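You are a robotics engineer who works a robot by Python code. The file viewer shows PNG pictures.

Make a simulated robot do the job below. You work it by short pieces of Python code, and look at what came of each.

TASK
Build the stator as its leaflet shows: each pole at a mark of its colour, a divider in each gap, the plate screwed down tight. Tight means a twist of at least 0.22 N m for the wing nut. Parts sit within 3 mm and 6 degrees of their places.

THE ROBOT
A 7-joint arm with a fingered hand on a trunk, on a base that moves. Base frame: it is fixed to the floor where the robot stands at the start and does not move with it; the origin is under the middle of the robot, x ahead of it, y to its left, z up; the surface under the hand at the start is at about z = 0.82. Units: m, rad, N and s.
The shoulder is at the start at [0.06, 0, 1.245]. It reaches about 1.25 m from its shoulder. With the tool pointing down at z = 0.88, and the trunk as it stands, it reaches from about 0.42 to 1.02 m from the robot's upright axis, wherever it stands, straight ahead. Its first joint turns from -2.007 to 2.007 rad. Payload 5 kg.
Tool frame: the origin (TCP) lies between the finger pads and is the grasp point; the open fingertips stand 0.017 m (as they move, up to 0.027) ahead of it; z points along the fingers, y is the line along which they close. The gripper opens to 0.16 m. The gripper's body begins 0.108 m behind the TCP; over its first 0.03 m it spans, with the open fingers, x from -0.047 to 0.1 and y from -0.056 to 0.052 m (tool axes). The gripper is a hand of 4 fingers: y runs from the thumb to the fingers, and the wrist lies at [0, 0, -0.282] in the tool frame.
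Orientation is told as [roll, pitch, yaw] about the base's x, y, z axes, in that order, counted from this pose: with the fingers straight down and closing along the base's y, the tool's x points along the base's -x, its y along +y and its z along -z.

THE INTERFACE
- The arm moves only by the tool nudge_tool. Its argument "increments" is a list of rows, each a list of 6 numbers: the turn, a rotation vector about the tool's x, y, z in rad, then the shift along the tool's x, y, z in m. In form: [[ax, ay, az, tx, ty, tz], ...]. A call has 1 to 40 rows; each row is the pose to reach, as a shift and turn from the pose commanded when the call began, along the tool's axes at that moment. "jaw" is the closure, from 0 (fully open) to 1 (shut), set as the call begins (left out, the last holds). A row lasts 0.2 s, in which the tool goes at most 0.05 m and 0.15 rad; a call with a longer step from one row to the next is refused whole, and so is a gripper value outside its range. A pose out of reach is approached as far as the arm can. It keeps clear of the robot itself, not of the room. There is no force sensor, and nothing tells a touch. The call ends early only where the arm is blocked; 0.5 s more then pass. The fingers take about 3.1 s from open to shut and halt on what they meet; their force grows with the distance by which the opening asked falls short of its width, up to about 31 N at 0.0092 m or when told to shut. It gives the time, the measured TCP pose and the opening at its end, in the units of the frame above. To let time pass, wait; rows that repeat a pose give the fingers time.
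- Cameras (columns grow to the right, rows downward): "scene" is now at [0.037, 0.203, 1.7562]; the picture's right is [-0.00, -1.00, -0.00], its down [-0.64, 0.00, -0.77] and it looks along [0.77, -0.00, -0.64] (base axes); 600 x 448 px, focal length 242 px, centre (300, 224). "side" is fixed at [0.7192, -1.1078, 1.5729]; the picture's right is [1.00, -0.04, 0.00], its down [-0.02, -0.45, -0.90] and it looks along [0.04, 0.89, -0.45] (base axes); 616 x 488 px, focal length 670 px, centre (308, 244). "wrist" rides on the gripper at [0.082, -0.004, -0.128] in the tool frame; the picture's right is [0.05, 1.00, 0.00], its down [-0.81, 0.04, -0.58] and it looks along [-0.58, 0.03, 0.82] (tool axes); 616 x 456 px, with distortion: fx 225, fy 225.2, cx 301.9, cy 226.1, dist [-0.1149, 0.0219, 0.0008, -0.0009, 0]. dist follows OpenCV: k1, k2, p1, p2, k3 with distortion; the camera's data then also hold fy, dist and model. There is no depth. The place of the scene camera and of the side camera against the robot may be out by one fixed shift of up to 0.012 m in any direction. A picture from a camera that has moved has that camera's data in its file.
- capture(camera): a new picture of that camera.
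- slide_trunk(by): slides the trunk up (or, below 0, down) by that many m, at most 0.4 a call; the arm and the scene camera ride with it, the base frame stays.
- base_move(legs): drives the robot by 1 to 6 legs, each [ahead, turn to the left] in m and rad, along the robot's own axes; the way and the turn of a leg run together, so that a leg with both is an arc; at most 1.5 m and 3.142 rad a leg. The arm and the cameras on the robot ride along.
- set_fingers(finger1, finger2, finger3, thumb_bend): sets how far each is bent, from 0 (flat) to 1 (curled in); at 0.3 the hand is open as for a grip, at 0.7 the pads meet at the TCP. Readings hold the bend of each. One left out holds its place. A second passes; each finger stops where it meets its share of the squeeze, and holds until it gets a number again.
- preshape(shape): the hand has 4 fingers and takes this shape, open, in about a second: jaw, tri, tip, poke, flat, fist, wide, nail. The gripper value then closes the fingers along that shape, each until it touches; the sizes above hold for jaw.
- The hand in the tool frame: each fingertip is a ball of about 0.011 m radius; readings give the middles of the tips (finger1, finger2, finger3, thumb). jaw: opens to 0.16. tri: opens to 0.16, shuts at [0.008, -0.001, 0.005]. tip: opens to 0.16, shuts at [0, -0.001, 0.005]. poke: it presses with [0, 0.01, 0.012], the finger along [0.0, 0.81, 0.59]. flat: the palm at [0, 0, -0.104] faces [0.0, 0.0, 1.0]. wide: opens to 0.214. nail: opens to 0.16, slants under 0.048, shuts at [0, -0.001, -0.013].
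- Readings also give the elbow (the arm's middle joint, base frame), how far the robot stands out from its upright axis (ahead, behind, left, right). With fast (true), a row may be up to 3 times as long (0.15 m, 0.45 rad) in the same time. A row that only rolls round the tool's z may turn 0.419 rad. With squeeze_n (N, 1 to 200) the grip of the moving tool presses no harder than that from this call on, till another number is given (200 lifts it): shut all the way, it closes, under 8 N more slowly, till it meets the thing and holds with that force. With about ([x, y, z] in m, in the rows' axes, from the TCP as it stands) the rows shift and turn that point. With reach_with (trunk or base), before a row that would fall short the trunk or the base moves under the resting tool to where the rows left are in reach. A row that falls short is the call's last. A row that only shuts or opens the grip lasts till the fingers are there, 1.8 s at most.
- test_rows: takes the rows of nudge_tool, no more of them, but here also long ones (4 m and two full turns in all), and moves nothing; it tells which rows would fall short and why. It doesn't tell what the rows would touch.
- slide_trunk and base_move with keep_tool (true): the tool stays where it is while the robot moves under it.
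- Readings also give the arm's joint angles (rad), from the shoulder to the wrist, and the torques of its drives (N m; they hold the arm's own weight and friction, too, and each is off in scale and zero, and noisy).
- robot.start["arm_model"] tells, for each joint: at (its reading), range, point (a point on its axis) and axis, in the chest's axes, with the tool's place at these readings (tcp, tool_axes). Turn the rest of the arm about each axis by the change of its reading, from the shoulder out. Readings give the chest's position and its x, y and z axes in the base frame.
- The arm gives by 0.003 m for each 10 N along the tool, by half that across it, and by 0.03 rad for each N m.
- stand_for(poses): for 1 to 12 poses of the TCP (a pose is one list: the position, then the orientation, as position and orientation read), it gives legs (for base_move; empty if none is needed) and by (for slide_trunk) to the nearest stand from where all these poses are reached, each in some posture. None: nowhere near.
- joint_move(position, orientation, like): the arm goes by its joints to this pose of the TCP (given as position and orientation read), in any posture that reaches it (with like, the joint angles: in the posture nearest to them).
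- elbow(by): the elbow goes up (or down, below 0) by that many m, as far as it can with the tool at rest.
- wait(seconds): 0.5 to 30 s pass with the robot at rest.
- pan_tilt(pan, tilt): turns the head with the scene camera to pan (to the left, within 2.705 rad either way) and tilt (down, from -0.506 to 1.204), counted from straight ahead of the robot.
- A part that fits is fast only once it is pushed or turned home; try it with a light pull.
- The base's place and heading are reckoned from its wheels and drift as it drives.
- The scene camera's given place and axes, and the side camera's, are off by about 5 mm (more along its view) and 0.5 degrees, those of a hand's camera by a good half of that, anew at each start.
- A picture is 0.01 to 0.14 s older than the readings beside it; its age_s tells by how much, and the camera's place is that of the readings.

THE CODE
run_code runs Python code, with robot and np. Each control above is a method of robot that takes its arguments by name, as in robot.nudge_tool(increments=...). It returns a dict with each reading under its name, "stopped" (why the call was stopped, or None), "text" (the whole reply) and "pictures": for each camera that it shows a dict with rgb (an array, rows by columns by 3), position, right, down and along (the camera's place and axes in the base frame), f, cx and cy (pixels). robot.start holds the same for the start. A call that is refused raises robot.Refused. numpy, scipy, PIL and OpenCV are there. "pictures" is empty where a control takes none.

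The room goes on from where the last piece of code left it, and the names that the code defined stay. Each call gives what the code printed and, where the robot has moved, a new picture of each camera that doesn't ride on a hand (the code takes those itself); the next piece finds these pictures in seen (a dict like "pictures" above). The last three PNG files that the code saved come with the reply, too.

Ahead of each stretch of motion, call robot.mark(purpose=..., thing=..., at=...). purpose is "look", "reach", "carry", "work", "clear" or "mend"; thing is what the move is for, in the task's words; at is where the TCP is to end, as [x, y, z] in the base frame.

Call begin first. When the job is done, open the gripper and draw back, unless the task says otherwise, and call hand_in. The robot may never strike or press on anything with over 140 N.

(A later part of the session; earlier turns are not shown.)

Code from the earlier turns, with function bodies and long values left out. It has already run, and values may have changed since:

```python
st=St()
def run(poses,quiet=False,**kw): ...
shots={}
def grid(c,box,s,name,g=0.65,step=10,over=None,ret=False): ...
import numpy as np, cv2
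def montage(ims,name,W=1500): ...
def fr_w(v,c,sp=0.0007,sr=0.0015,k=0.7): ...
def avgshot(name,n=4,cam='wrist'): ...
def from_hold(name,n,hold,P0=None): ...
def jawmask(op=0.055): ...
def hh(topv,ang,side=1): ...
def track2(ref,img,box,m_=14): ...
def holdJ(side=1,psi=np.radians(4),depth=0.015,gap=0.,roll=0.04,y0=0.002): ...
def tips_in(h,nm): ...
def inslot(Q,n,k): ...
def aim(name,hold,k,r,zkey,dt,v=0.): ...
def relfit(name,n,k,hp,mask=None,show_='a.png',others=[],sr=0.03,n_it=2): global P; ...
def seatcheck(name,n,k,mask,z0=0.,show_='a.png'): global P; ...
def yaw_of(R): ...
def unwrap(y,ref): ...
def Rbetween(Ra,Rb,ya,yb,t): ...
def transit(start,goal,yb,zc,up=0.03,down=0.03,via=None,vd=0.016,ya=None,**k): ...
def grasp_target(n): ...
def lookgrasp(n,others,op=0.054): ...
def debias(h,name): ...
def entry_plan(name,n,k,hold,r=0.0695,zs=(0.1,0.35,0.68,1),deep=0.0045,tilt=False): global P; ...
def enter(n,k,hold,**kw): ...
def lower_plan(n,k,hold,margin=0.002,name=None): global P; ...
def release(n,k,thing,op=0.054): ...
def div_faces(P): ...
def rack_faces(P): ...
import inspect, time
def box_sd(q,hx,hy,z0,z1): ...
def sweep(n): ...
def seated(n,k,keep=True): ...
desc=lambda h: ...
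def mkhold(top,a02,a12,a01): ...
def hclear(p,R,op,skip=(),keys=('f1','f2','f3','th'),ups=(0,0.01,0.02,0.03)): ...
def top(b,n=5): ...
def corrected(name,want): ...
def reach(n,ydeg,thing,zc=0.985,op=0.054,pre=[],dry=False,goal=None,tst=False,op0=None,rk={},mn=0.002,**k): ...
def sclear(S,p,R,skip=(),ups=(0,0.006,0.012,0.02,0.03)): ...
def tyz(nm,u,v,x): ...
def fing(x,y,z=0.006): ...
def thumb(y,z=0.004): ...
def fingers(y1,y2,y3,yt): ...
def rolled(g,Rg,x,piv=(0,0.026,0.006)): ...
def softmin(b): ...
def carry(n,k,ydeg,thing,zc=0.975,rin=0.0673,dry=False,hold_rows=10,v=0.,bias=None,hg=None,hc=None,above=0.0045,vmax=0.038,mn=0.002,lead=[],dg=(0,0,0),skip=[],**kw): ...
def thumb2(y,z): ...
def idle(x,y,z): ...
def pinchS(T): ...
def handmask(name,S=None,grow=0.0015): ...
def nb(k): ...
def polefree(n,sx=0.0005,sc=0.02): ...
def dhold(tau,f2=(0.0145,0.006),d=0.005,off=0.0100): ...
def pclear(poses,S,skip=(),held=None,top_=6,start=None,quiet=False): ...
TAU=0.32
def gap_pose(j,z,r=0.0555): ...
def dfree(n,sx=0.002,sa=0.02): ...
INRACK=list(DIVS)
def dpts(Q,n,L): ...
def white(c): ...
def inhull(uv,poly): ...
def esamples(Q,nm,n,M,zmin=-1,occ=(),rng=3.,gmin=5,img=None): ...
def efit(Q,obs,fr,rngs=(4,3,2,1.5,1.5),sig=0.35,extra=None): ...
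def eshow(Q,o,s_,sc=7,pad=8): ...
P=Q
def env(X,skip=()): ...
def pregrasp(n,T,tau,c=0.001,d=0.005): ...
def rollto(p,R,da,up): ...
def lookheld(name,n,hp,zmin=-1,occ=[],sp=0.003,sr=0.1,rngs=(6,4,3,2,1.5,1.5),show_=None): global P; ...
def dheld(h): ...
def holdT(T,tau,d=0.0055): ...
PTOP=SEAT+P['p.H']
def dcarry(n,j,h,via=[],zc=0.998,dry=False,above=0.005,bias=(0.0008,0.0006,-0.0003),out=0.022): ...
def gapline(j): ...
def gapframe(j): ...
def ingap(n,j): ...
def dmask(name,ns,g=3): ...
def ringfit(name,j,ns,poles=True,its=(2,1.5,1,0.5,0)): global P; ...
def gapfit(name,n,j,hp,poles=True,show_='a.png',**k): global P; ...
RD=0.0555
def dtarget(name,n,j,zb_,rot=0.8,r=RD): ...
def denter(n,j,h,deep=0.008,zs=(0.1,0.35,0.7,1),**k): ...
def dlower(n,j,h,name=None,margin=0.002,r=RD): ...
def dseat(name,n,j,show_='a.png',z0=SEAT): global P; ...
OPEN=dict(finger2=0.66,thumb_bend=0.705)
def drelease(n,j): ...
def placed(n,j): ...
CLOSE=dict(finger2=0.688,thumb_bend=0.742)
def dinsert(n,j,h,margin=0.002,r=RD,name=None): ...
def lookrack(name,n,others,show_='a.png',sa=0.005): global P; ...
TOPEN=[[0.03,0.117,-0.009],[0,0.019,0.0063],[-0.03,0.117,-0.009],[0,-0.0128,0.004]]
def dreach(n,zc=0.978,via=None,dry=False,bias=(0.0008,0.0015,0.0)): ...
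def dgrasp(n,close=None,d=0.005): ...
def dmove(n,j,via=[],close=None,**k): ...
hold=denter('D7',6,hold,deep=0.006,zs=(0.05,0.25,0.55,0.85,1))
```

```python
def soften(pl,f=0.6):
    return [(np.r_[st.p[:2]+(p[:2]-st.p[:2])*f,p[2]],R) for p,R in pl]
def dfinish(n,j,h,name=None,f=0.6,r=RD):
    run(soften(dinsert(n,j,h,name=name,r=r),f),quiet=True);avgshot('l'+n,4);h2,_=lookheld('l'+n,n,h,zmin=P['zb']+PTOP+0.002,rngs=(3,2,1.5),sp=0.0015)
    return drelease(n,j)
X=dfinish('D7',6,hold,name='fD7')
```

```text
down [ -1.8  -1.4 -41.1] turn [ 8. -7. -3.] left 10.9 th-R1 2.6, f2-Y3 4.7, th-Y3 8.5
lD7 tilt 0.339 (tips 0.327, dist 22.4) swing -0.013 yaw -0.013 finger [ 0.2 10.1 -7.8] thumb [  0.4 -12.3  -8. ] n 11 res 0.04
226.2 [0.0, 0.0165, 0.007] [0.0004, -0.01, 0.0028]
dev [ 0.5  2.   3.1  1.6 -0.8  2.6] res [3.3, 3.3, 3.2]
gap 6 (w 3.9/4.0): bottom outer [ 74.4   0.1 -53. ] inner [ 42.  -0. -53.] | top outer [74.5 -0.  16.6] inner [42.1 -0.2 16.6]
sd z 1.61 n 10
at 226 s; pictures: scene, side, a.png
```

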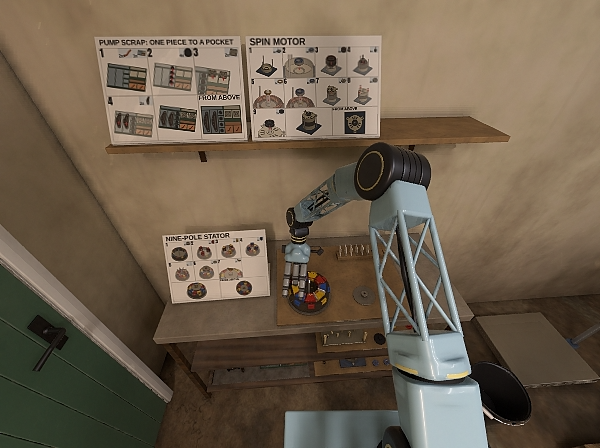

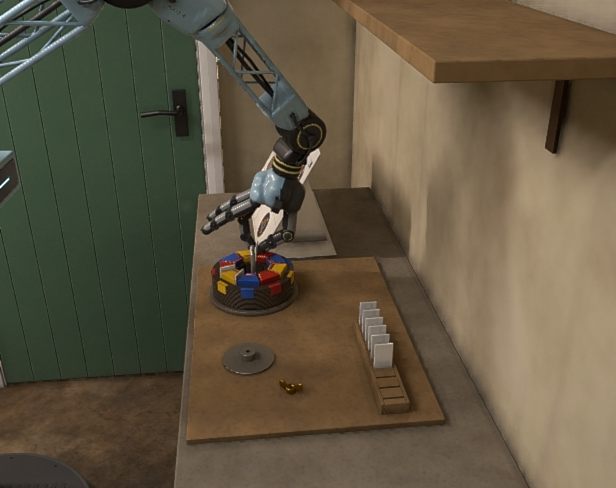

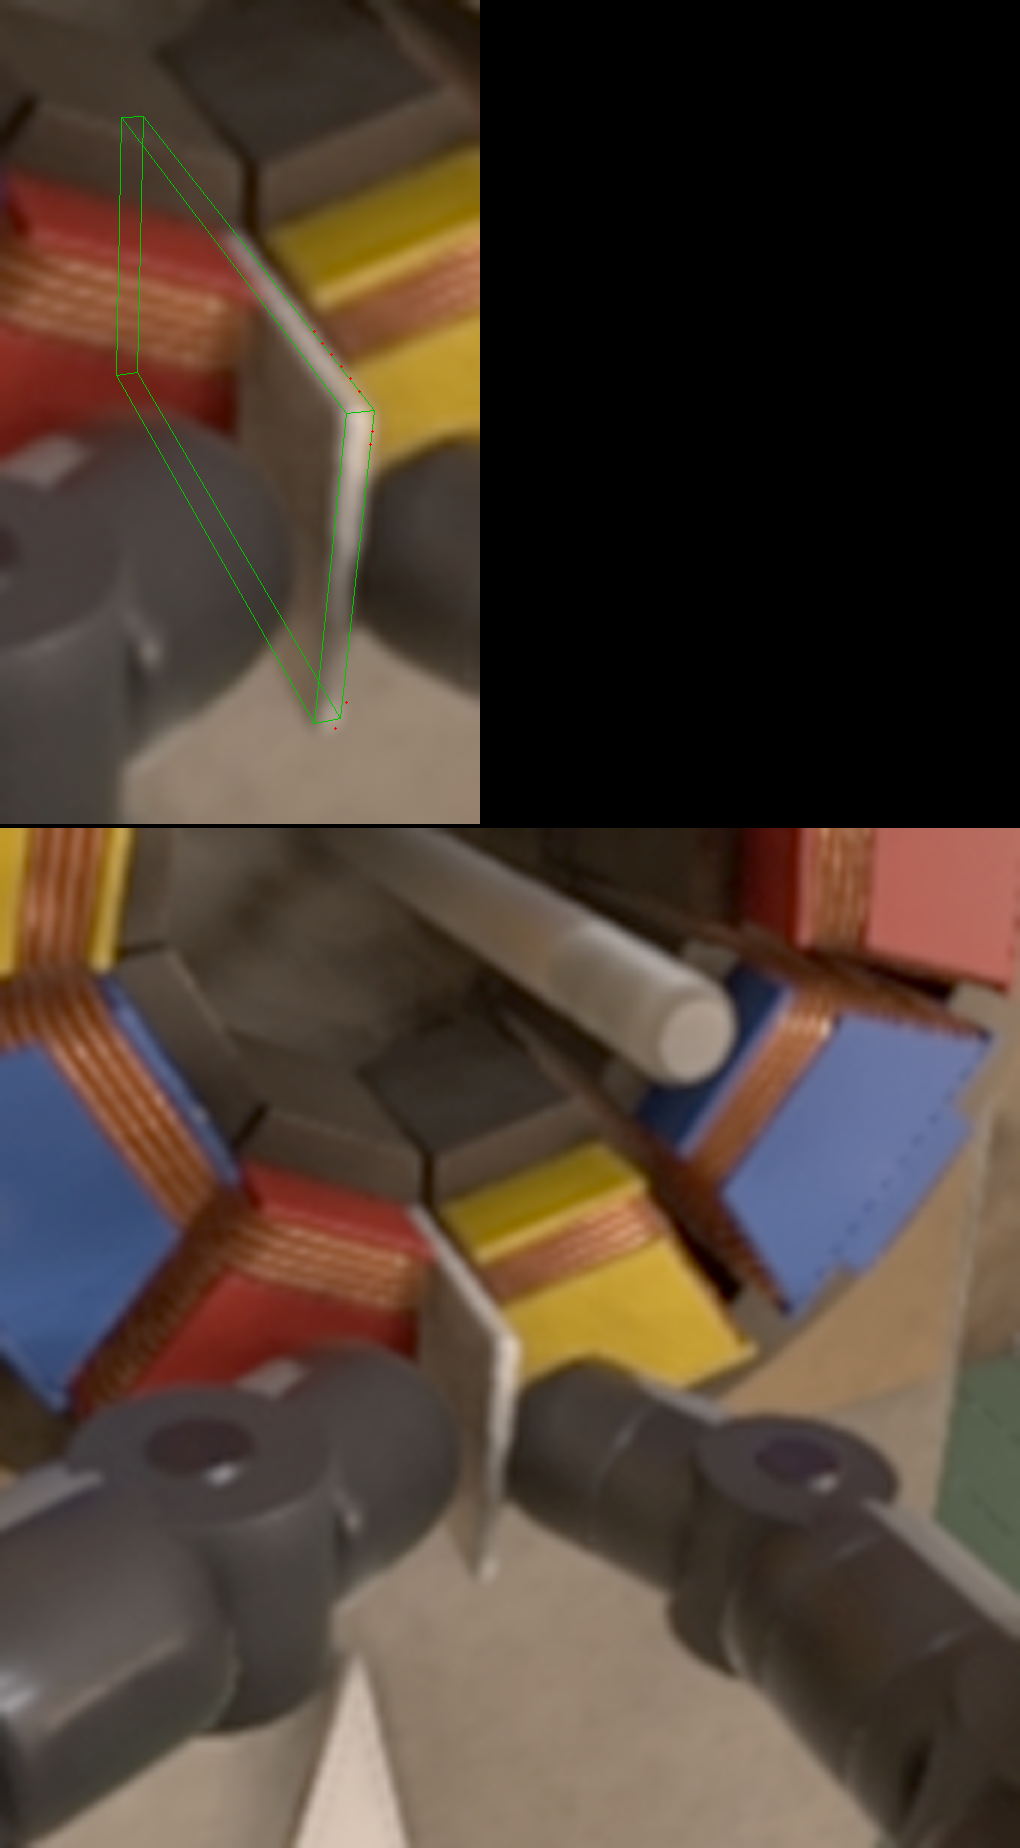

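```python
run([(st.p+[0,0,z],st.R) for z in (0.0,0.003,0.010,0.014)]);avgshot('tD7',6);X=dseat('tD7','D7',6)
```

```text
t 227.4 pos [0.667, 0.2168, 0.9335] ori [0.331, -0.02, 1.464] err mm [1.4 1.  0.4] rot [ 0.0019 -0.0018  0.0059] open 0.1207 stopped None
  q [0.014, 0.916, 0.431, 1.613, -0.225, 0.979, -2.571] tau [-1.27, -44.18, 3.86, -7.0, 0.64, 0.42, 0.29]
  tips [[0.0298, 0.1171, -0.0088], [-0.0003, 0.0169, 0.0071], [-0.0298, 0.1176, -0.0094], [0.0007, -0.0128, 0.0045]] bend [0.08, 0.66, 0.08, 0.7]
dev [ 0.9  2.2  0.1  2.1 -3.6  3.2] res [3.4, 3.8, 3.5]
gap 6 (w 3.9/4.0): bottom outer [ 73.2  -0.1 -59.4] inner [ 40.8   0.1 -59.3] | top outer [73.4 -0.  10.2] inner [41.   0.2 10.3]
sd z 1.52 n 22
at 227 s; pictures: scene, side, a.png
```

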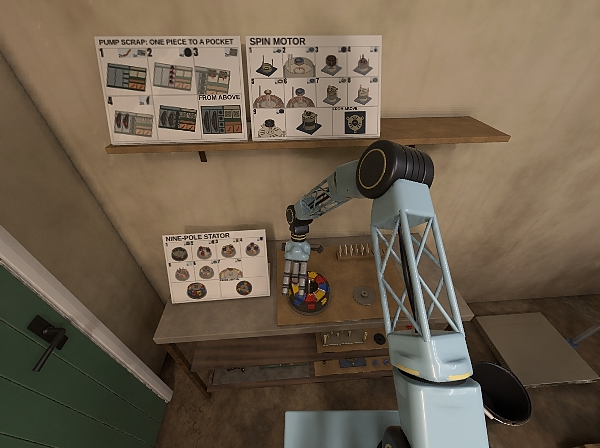

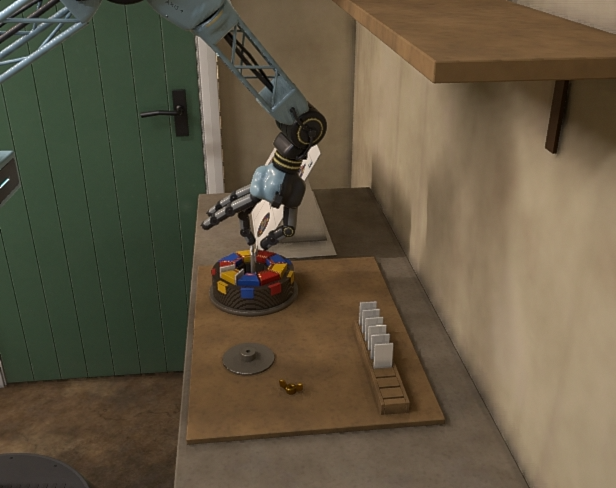

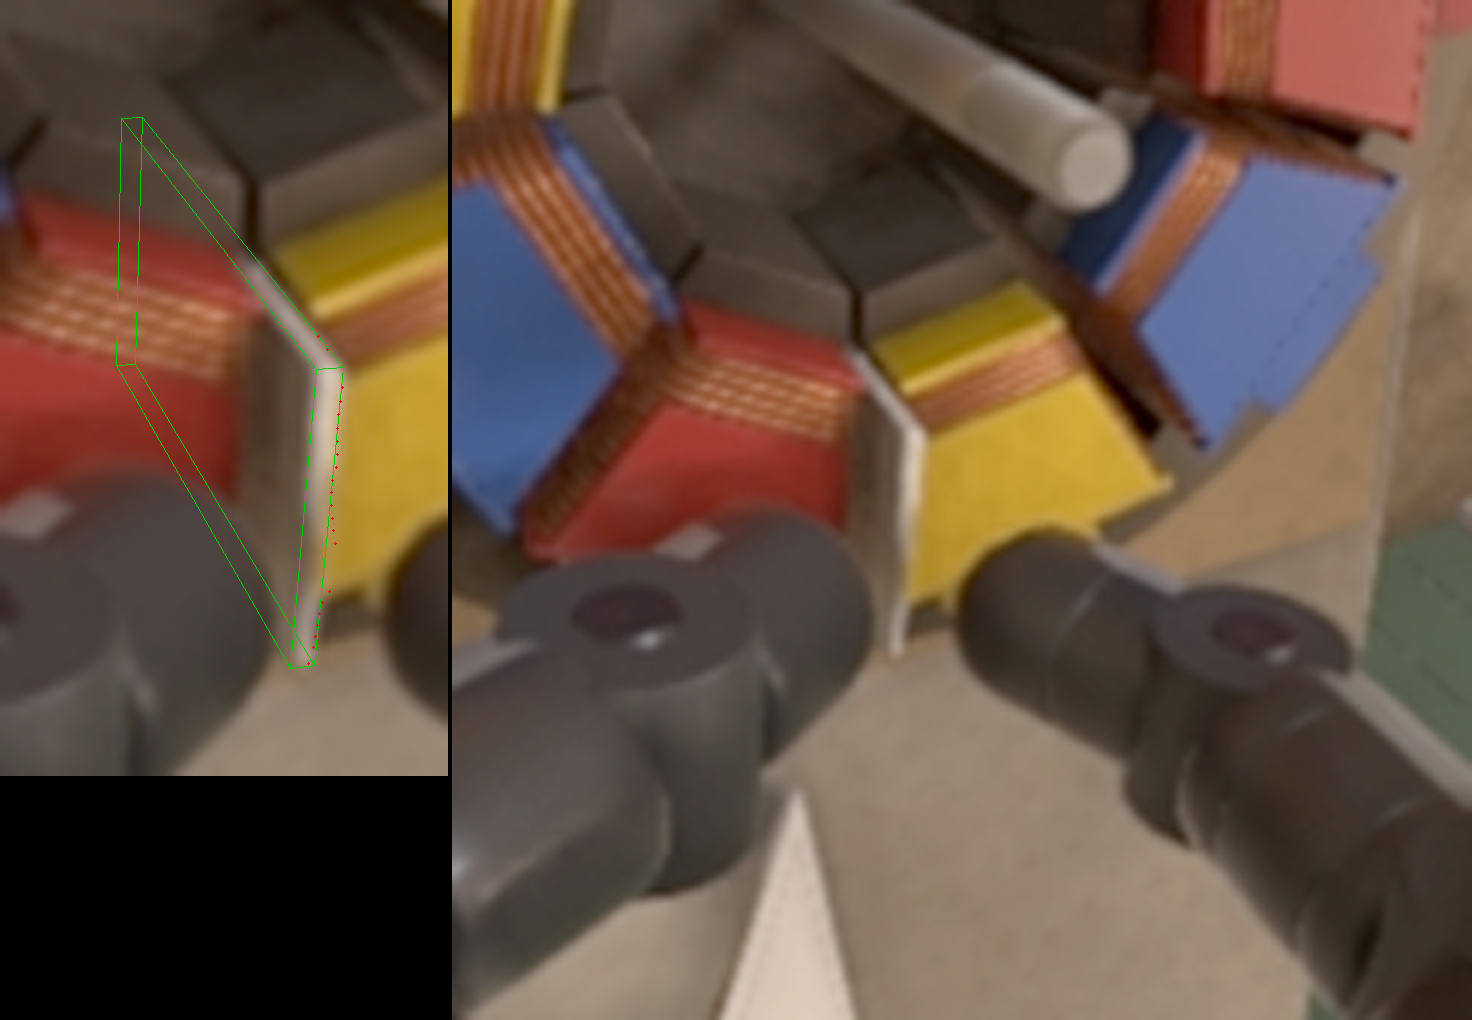

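```python
placed('D7',6);RD=0.056
def dreach(n,zc=0.978,via=None,dry=False,bias=(0.0008,0.0015,0.0),up=0.025,pre=[]):
    T=TOPEN;g=pregrasp(n,T,TAU);goal=(g[0]+[0,0,0.017]-np.array(bias),g[1])
    pl,yb=transit((st.p,st.R),goal,0.07,zc,up=up,down=0.018,via=via,vd=0.014);m=pclear(pl[1:],pinchS(T),start=pl[0])
    if dry or m<0.003: return False
    robot.mark(purpose='reach',thing='divider',at=[float(a) for a in g[0]])
    run(pre+pl,quiet=True);st.yaw=yb;avgshot('g'+n,6);k=int(n[1]);print(st.last['fingertips'][1::2]);lookrack('g'+n,n,['D%d'%i for i in range(k-1,max(0,k-5),-1)]);return True
dreach('D6',up=0.012,zc=0.972)
```

```text
clear: f2-D6 5.4@14, th-D6 7.3@14, f2-D5 10.5@14, th-D7 17.3@0, f2-stud 19.8@2, f2-D7 20.9@0 | rows 15
[[-0.0005, 0.0187, 0.0061], [0.0002, -0.0137, 0.0035]]
dev [ 0.9  1.3  0.2  3.4  1.9 -1.4] lean [-25, -35, -43, -23, -19] [('D6', 38, 0.07), ('D5', 29, 0.11), ('D4', 35, 0.13), ('D3', 39, 0.06), ('D2', 46, 0.05)]
at 231 s; pictures: scene, side, a.png
```

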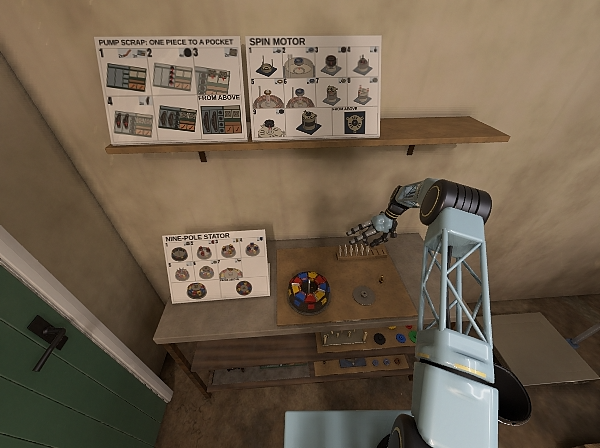

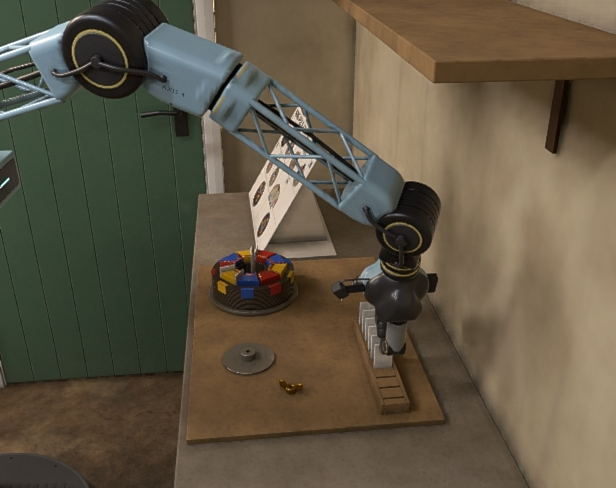

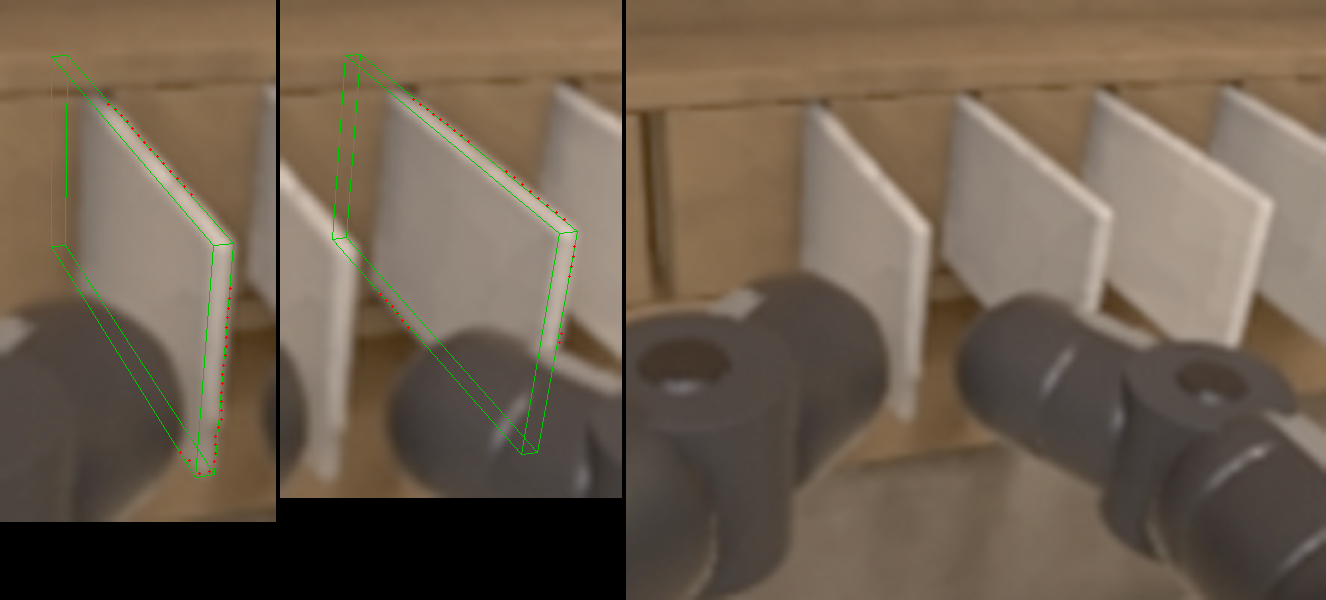

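```python
RD=0.0564
for f_ in (dtarget,dinsert,dfinish,gap_pose):
    a=inspect.getfullargspec(f_);d=list(f_.__defaults__);d[a.args[-len(d):].index('r')]=RD;f_.__defaults__=tuple(d)
hold=dmove('D6',5,bias=(-0.0003,0.001,0.0005))
```

```text
f2-D6 1.0, f2-D5 1.2, th-D6 5.1
[ -0.2   0.5 -17.2]
233.4 [0.0004 0.017  0.0081] [ 0.0005 -0.0042  0.0002] [0.08, 0.66, 0.08, 0.74] dist 22.6 tilt 0.357
clear: f2-D5 3.5@0, held-B3 4.8@15, held-R1 4.9@15, held-D5 11.7@4, held-ring 14.9@15, held-D4 22.6@4 | rows 16
t 237.1 pos [0.6999, 0.1959, 0.9728] ori [0.349, -0.004, 0.768] err mm [ 1.6  1.2 -0.5] rot [ 0.0049 -0.0008  0.0001] open 0.1109 stopped None
  q [0.082, 0.831, 0.37, 1.648, 0.028, 0.888, -2.159] tau [-0.24, -43.3, 2.96, -7.46, 1.08, 0.08, 0.36]
  tips [[0.0298, 0.1171, -0.0088], [0.0003, 0.0172, 0.007], [-0.0298, 0.1176, -0.0094], [0.0005, -0.0042, 0.0002]] bend [0.08, 0.66, 0.08, 0.73]
eD6 tilt 0.331 (tips 0.308, dist 22.5) swing 0.001 yaw -0.006 finger [-1.6 10.1 -5.7] thumb [ -1.6 -12.3  -6.2] n 51 res 0.03
dev [ 0.8  2.3 -0.4 -4.  -0.7 -1.1] res [3.4, 4.0, 3.5]
eD6 tilt 0.330 (tips 0.308, dist 22.5) swing 0.001 yaw -0.007 finger [-1.7 10.1 -5.5] thumb [ -1.7 -12.3  -6. ] n 50 res 0.03
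gap 5 (w 4.5/4.8): bottom outer [75.5  0.5  3.9] inner [43.1  0.9  3.9] | top outer [75.6 -0.4 73.5] inner [43.2  0.1 73.5]
at 237 s; pictures: scene, side, a.png
```

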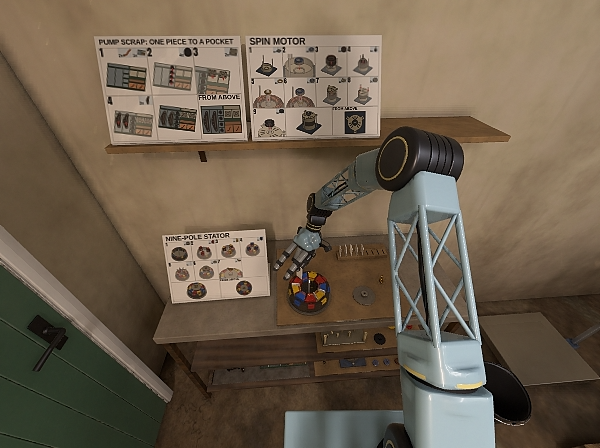

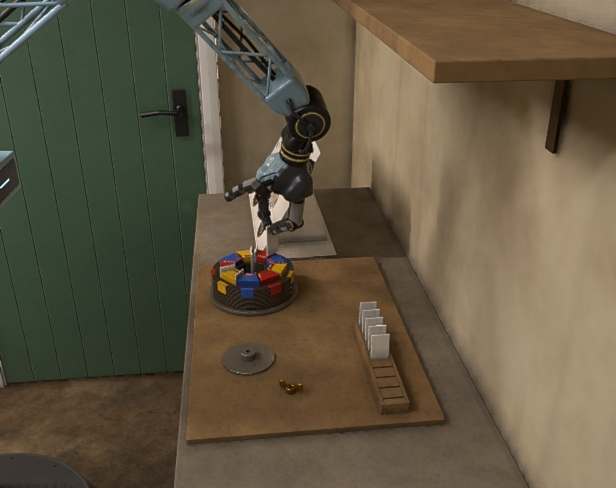

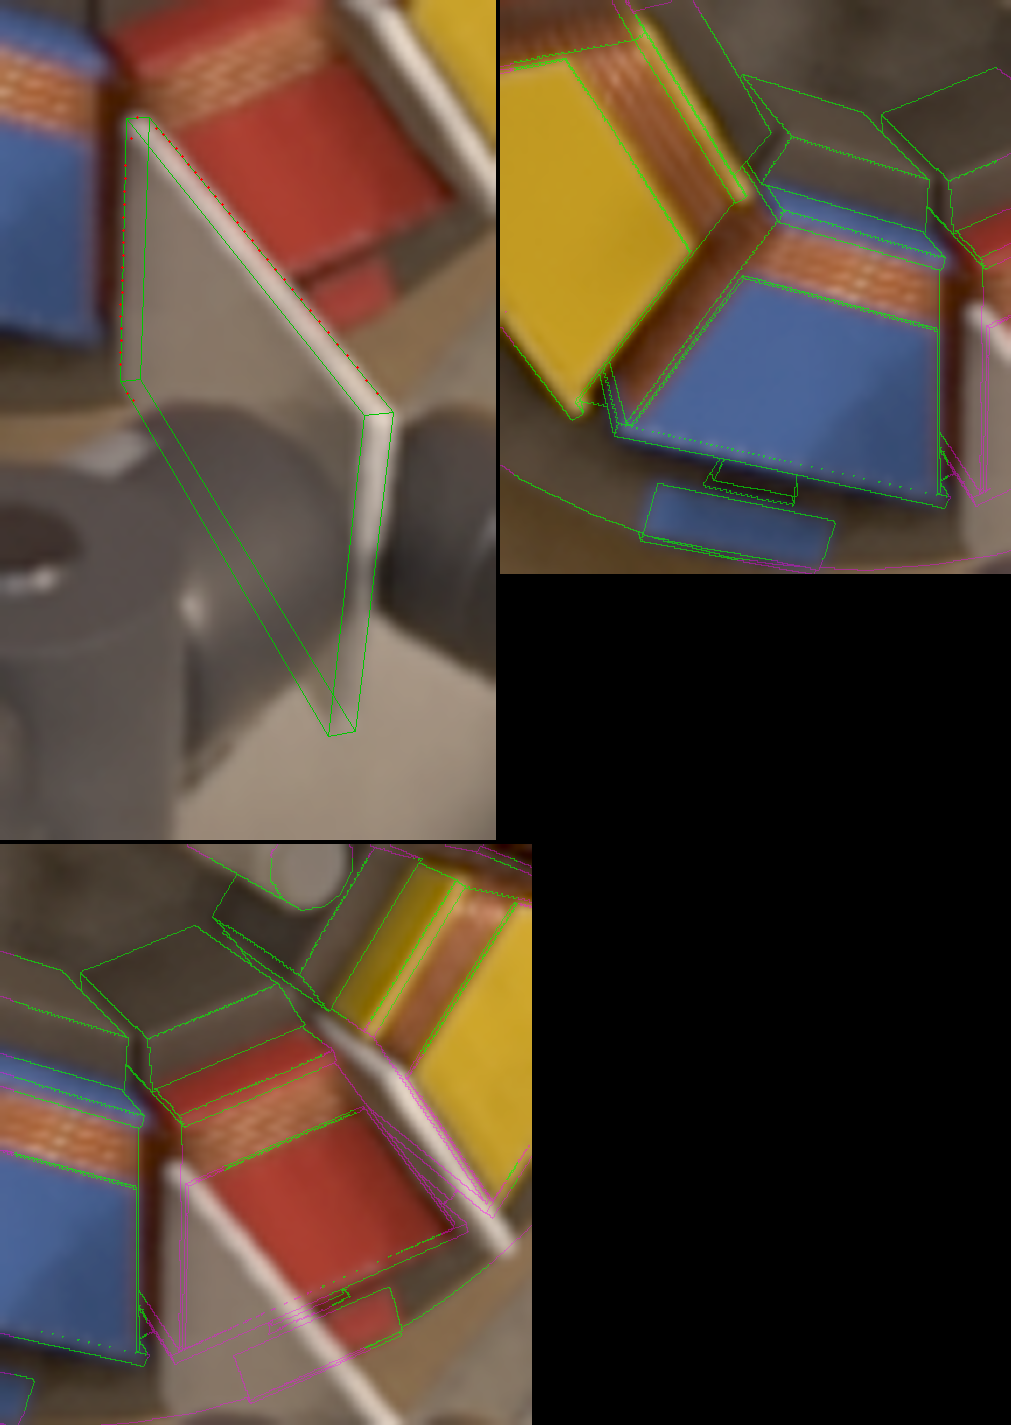

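```python
src=inspect.getsource(lookheld).replace("(m[0]-pin0[0])/sp,","m[0]/0.0007,(m[0]-pin0[0])/sp,")
exec(src)
hold=gapfit('eD6','D6',5,hold,poles=False,show_=None)
def denter(n,j,h,deep=0.006,zs=(0.05,0.25,0.55,0.85,1),f=0.75,**k):
    p,R,z0,rv=dtarget('e'+n,n,j,-deep,**k);d=p-st.p;print('shift',np.round(d*1e3,1),'turn',np.round(rv*1e3,1))
    run([(np.r_[st.p[:2]+d[:2]*f,st.p[2]+d[2]*z],R) for z in zs],quiet=True);avgshot('f'+n,6)
    return gapfit('f'+n,n,j,h,zmin=P['zb']+PTOP+0.002,rngs=(3,2,1.5),sp=0.0015)
hold=denter('D6',5,hold)
```

```text
eD6 tilt 0.322 (tips 0.308, dist 22.5) swing 0.014 yaw 0.001 finger [-0.8 10.7 -5.8] thumb [ -0.9 -11.7  -6.2] n 51 res 0.04
dev [ 0.8  2.3 -0.4 -4.3 -0.5 -1.4] res [3.4, 4.1, 3.4]
eD6 tilt 0.323 (tips 0.308, dist 22.5) swing 0.013 yaw 0.001 finger [-0.7 10.7 -6. ] thumb [ -0.8 -11.7  -6.3] n 51 res 0.04
gap 5 (w 4.5/4.8): bottom outer [75.4  0.4  4.5] inner [43.   0.7  4.2] | top outer [74.7 -1.  74.1] inner [42.2 -0.7 73.7]
shift [ -1.9  -1.2 -10.2] turn [-17.3  -5.1   7.9]
fD6 tilt 0.327 (tips 0.308, dist 22.5) swing 0.013 yaw 0.059 finger [ 0.5 10.3 -5.6] thumb [ -1.  -12.1  -6.1] n 30 res 0.05
dev [ 1.4  2.9  0.1 -3.1  4.9 -0.3] res [3.5, 3.9, 3.2]
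fD6 tilt 0.329 (tips 0.308, dist 22.5) swing 0.010 yaw 0.070 finger [ 0.9 10.2 -5.1] thumb [ -0.9 -12.2  -5.6] n 29 res 0.04
gap 5 (w 4.2/4.5): bottom outer [72.7  1.4 -6.3] inner [40.4 -0.7 -6.2] | top outer [73.   1.2 63.3] inner [40.6 -1.  63.4]
at 238 s; pictures: scene, side, a.png
```

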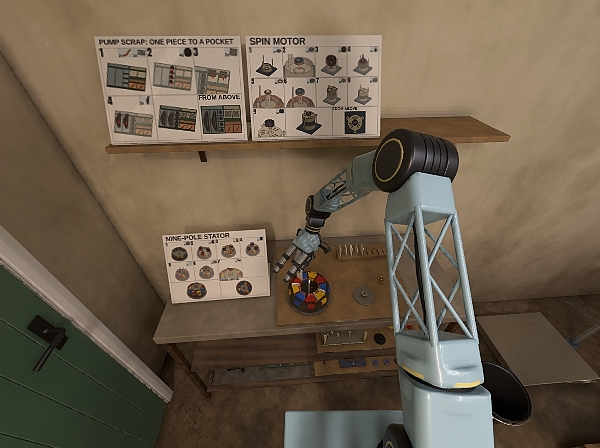

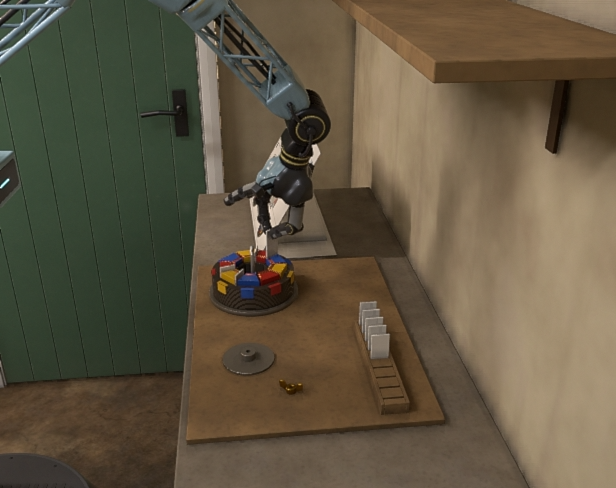

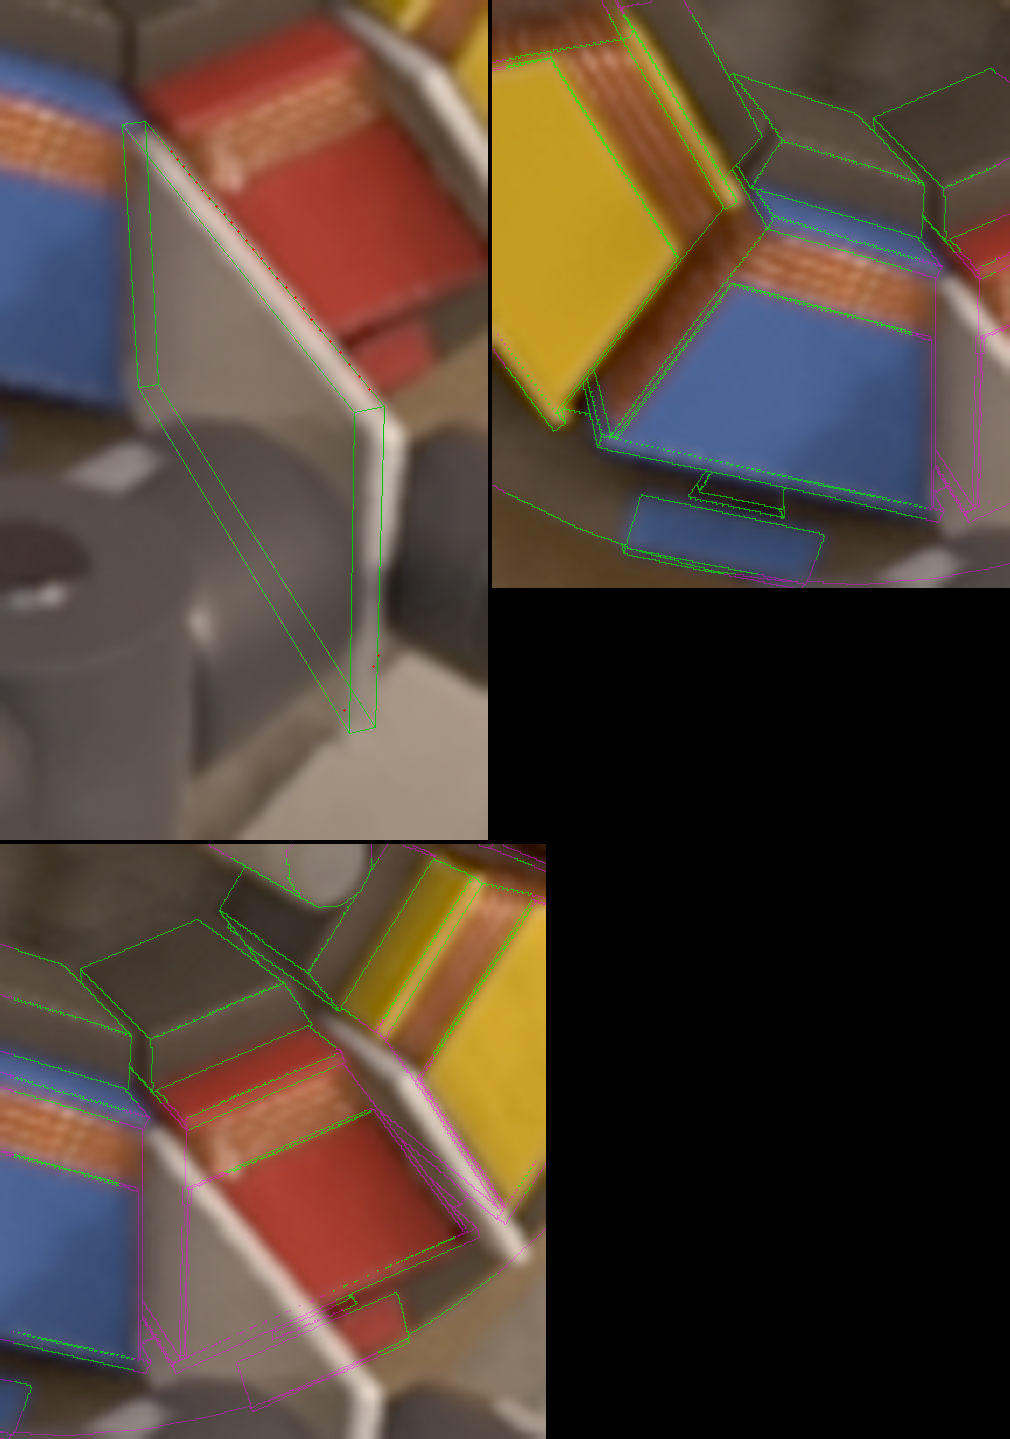

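```python
box=(265,150,340,250)
montage([np.array(grid(shots[k],box,9,None,step=5,ret=True)) for k in ('eD6','fD6')],'a.png')
montage([np.array(grid(shots[k],box,9,None,step=5,ret=True)) for k in ('eD7','eD8')],'b.png')
```

```text
at 238 s; pictures: a.png, b.png
```

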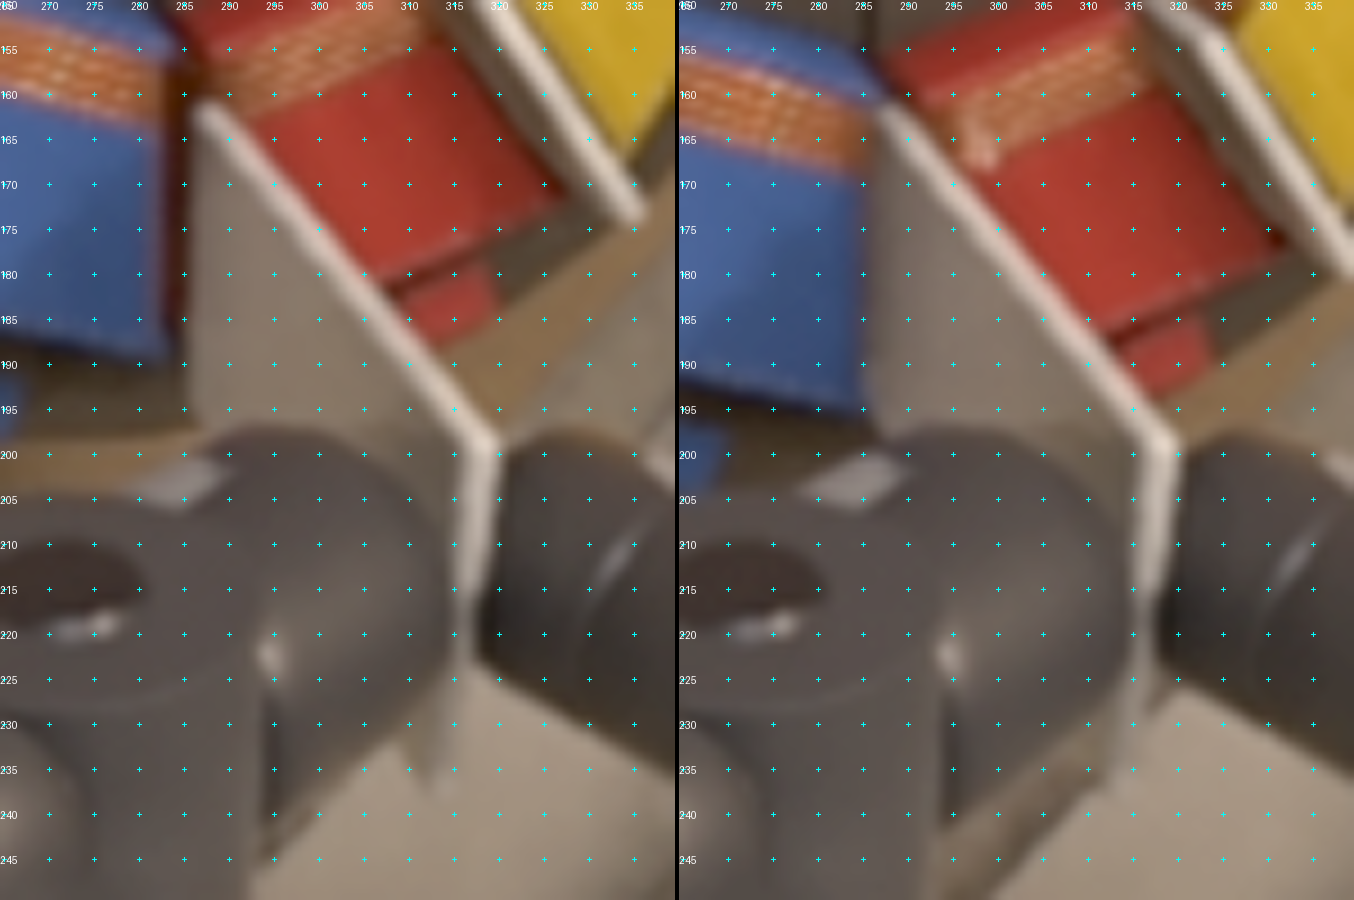

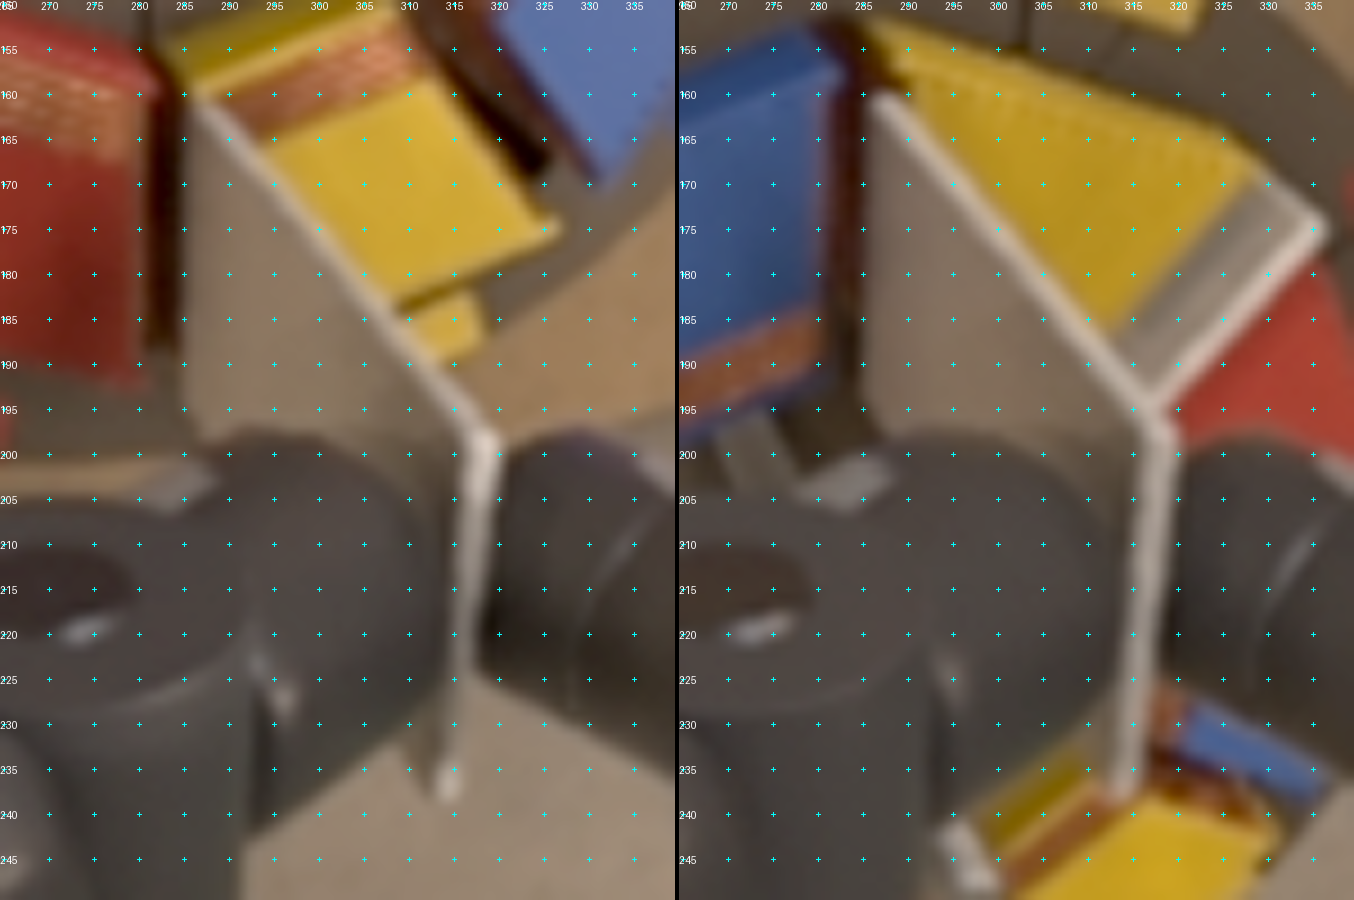

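```python
src=inspect.getsource(lookheld) if False else src
src=src.replace("return [(m[1]+0.0011)/0.0006,","return [((R.T@Ro)[1,0]+0.006)/0.006,(m[2]-P['d.H']+DP[0])/DP[1],(m[1]+0.0011)/0.0006,")
DP=[0.0076,0.0008];exec(src)
T=np.array(shots['eD6']['rd']['fingertips']);hold,_=lookheld('eD6','D6',holdT(T,0.333,d=0.0076));ingap('D6',5)
def same(a,b,box=(308,190,324,215)):
    x0,y0,x1,y1=box;A,B=[white(shots[k]).astype(np.float32) for k in (a,b)];m=cv2.matchTemplate(B[y0-6:y1+6,x0-6:x1+6],A[y0:y1,x0:x1],cv2.TM_CCOEFF_NORMED);i=np.unravel_index(m.argmax(),m.shape);return i[1]-6,i[0]-6,round(float(m.max()),2)
print(same('eD6','fD6'),same('eD7','fD7'),same('eD7','lD7'),same('eD7','sD7'))
P=from_hold('fD6','D6',hold);ingap('D6',5)
def dfinish(n,j,h,name=None,f=0.6,r=RD):
    run(soften(dinsert(n,j,h,name=name,r=r),f),quiet=True);avgshot('l'+n,4);s=same('e'+n,'l'+n);print('shift in fingers',s)
    if max(abs(s[0]),abs(s[1]))>2: print('CHECK');return None
    robot.mark(purpose='clear',thing='divider',at=[float(a) for a in st.p+[0,0,0.014]])
    r=robot.set_fingers(**OPEN);st.last=r
    run([(st.p+[0,0,z],st.R) for z in (0.002,0.008,0.014)],quiet=True);print(st.last['time_s'],st.last['fingertips'][1::2]);avgshot('s'+n,6);return dseat('s'+n,n,j)
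X=dfinish('D6',5,hold,name='fD6')
```

```text
eD6 tilt 0.329 (tips 0.308, dist 22.5) swing 0.004 yaw -0.005 finger [-0.8 10.8 -7.4] thumb [ -0.9 -11.7  -7.9] n 52 res 0.03
gap 5 (w 4.2/4.5): bottom outer [74.9 -0.2  5.8] inner [42.5  0.4  5.7] | top outer [74.8 -1.2 75.4] inner [42.3 -0.5 75.3]
(np.int64(0), np.int64(0), 0.99) (np.int64(0), np.int64(0), 0.99) (np.int64(0), np.int64(0), 0.95) (np.int64(-4), np.int64(-3), 0.9)
gap 5 (w 4.2/4.5): bottom outer [73.3 -0.4 -4.1] inner [40.9 -0.  -3.8] | top outer [73.9 -0.6 65.5] inner [41.5 -0.2 65.8]
down [ -1.   -0.5 -43.8] turn [ 4. -7.  8.] left 10.8 th-B3 2.6, f2-R1 5.1, th-R1 8.1
shift in fingers (np.int64(0), np.int64(0), 0.96)
242.0 [[0.0007, 0.019, 0.0059], [0.0006, -0.0131, 0.0049]]
dev [ 1.4  1.6 -1.  -5.3  2.8 -1. ] res [3.1, 3.8, 2.7]
gap 5 (w 4.2/4.5): bottom outer [ 73.5  -0.2 -59.8] inner [ 41.1   0.1 -59.7] | top outer [73.7 -0.1  9.8] inner [41.2  0.2  9.9]
sd z 1.51 n 27
at 242 s; pictures: scene, side, a.png
```

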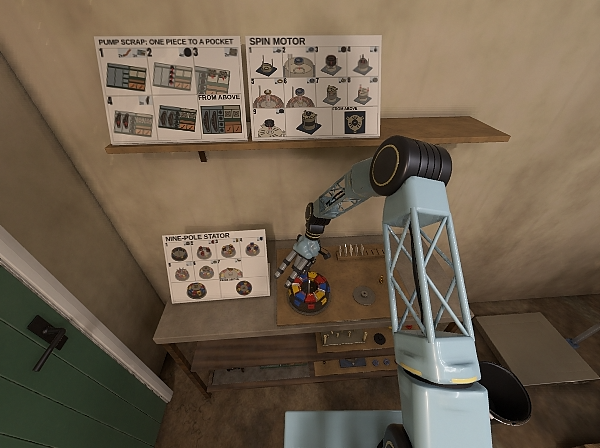

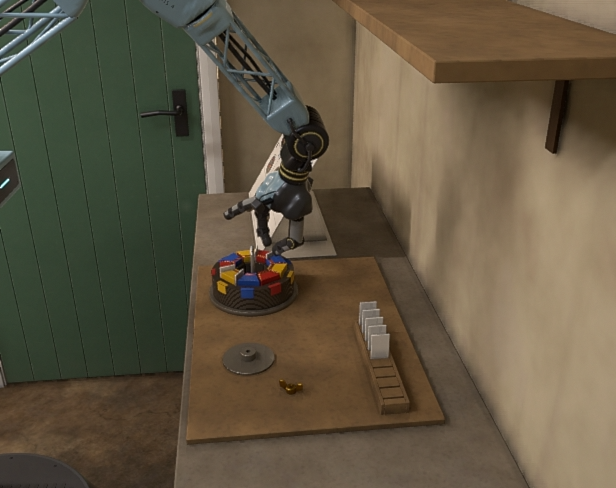

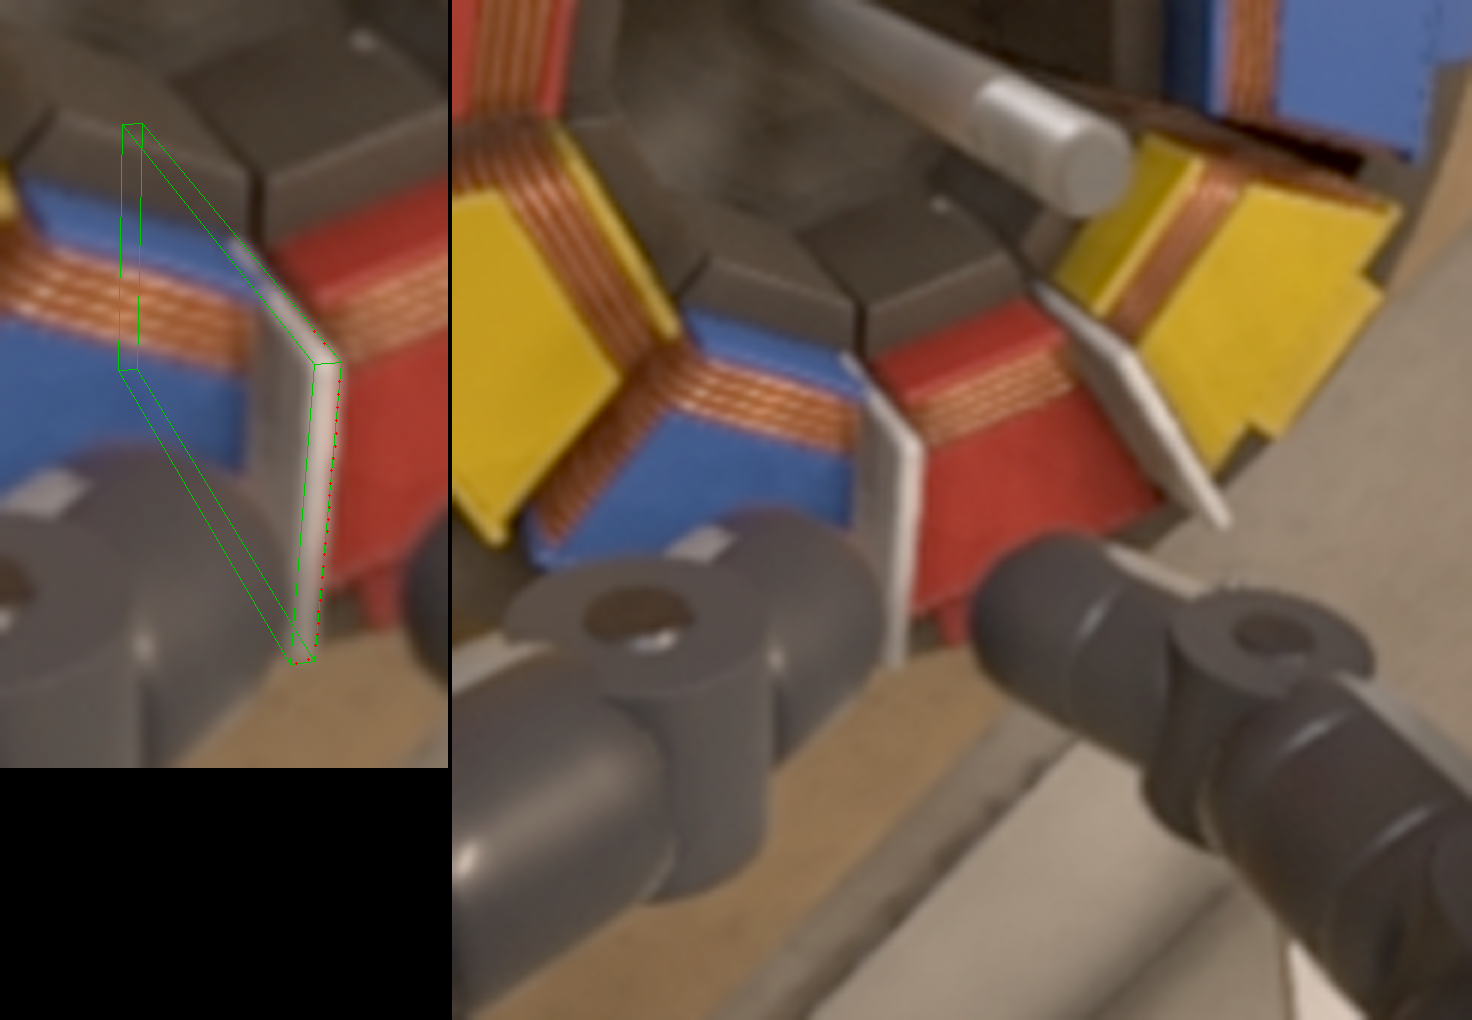

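```python
placed('D6',5)
def dmove(n,j,via=[],close=None,**k):
    dd,tl=dgrasp(n,close)
    if not (0.0205<dd<0.0243 and 0.05<tl<0.45): print('CHECK PINCH');return None
    hD=holdT(st.last['fingertips'],0.333 if close is None else tl*0.9+0.025,d=0.0074)
    if dcarry(n,j,hD,via=via,bias=k.pop('bias',(0.0007,0.001,0.0)),**k): return gapfit('e'+n,n,j,hD)
def denter(n,j,h,deep=0.006,zs=(0.05,0.25,0.55,0.85,1),f=0.8,**k):
    global P
    p,R,z0,rv=dtarget('e'+n,n,j,-deep,**k);d=p-st.p;print('shift',np.round(d*1e3,1),'turn',np.round(rv*1e3,1))
    run([(np.r_[st.p[:2]+d[:2]*f,st.p[2]+d[2]*z],R) for z in zs],quiet=True);nm='f'+n;avgshot(nm,6);s=same('e'+n,nm);print('shift in fingers',s)
    P.update({a:b[0] for a,b in fr_w(nm,shots[nm]).items()});P=from_hold(nm,n,h);ringfit(nm,j,[n],poles=False);P=from_hold(nm,n,h);ingap(n,j)
    montage([np.array(grid(shots[k_],(265,145,340,250),8,None,step=5,ret=True)) for k_ in ('e'+n,nm)],'a.png');return max(abs(s[0]),abs(s[1]))<=1
if dreach('D5',up=0.012,zc=0.965):
    if abs(P['v_gD5.y']-0.0015)<0.002 and abs(P['D5.a']+0.035)<0.03: hold=dmove('D5',4,bias=(0.001,0.002,0.0))
```

```text
clear: f2-D5 5.4@12, th-D5 7.3@12, f2-D4 10.4@12, th-D6 19.0@0, f2-D6 20.4@0, th-B3 21.3@0 | rows 13
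[[0.0007, 0.019, 0.0059], [0.0006, -0.0131, 0.0049]]
dev [ 1.4  0.2 -0.4  0.5  0.3 -0.8] lean [-43, -47, -25, -23, -25] [('D5', 39, 0.06), ('D4', 30, 0.12), ('D3', 34, 0.06), ('D2', 46, 0.05), ('D1', 54, 0.04)]
f2-D4 0.9, f2-D5 1.1, th-D5 4.8
[ -0.6   1.7 -16.6]
247.8 [0.0004 0.0167 0.0072] [-0.0004 -0.0039  0.0005] [0.08, 0.66, 0.08, 0.72] dist 21.7 tilt 0.314
clear: f2-D4 3.0@0, held-Y2 4.5@13, held-B3 4.8@13, held-D4 13.6@3, held-ring 14.9@13, held-D3 23.4@4 | rows 14
at 248 s; pictures: scene, side, a.png
```

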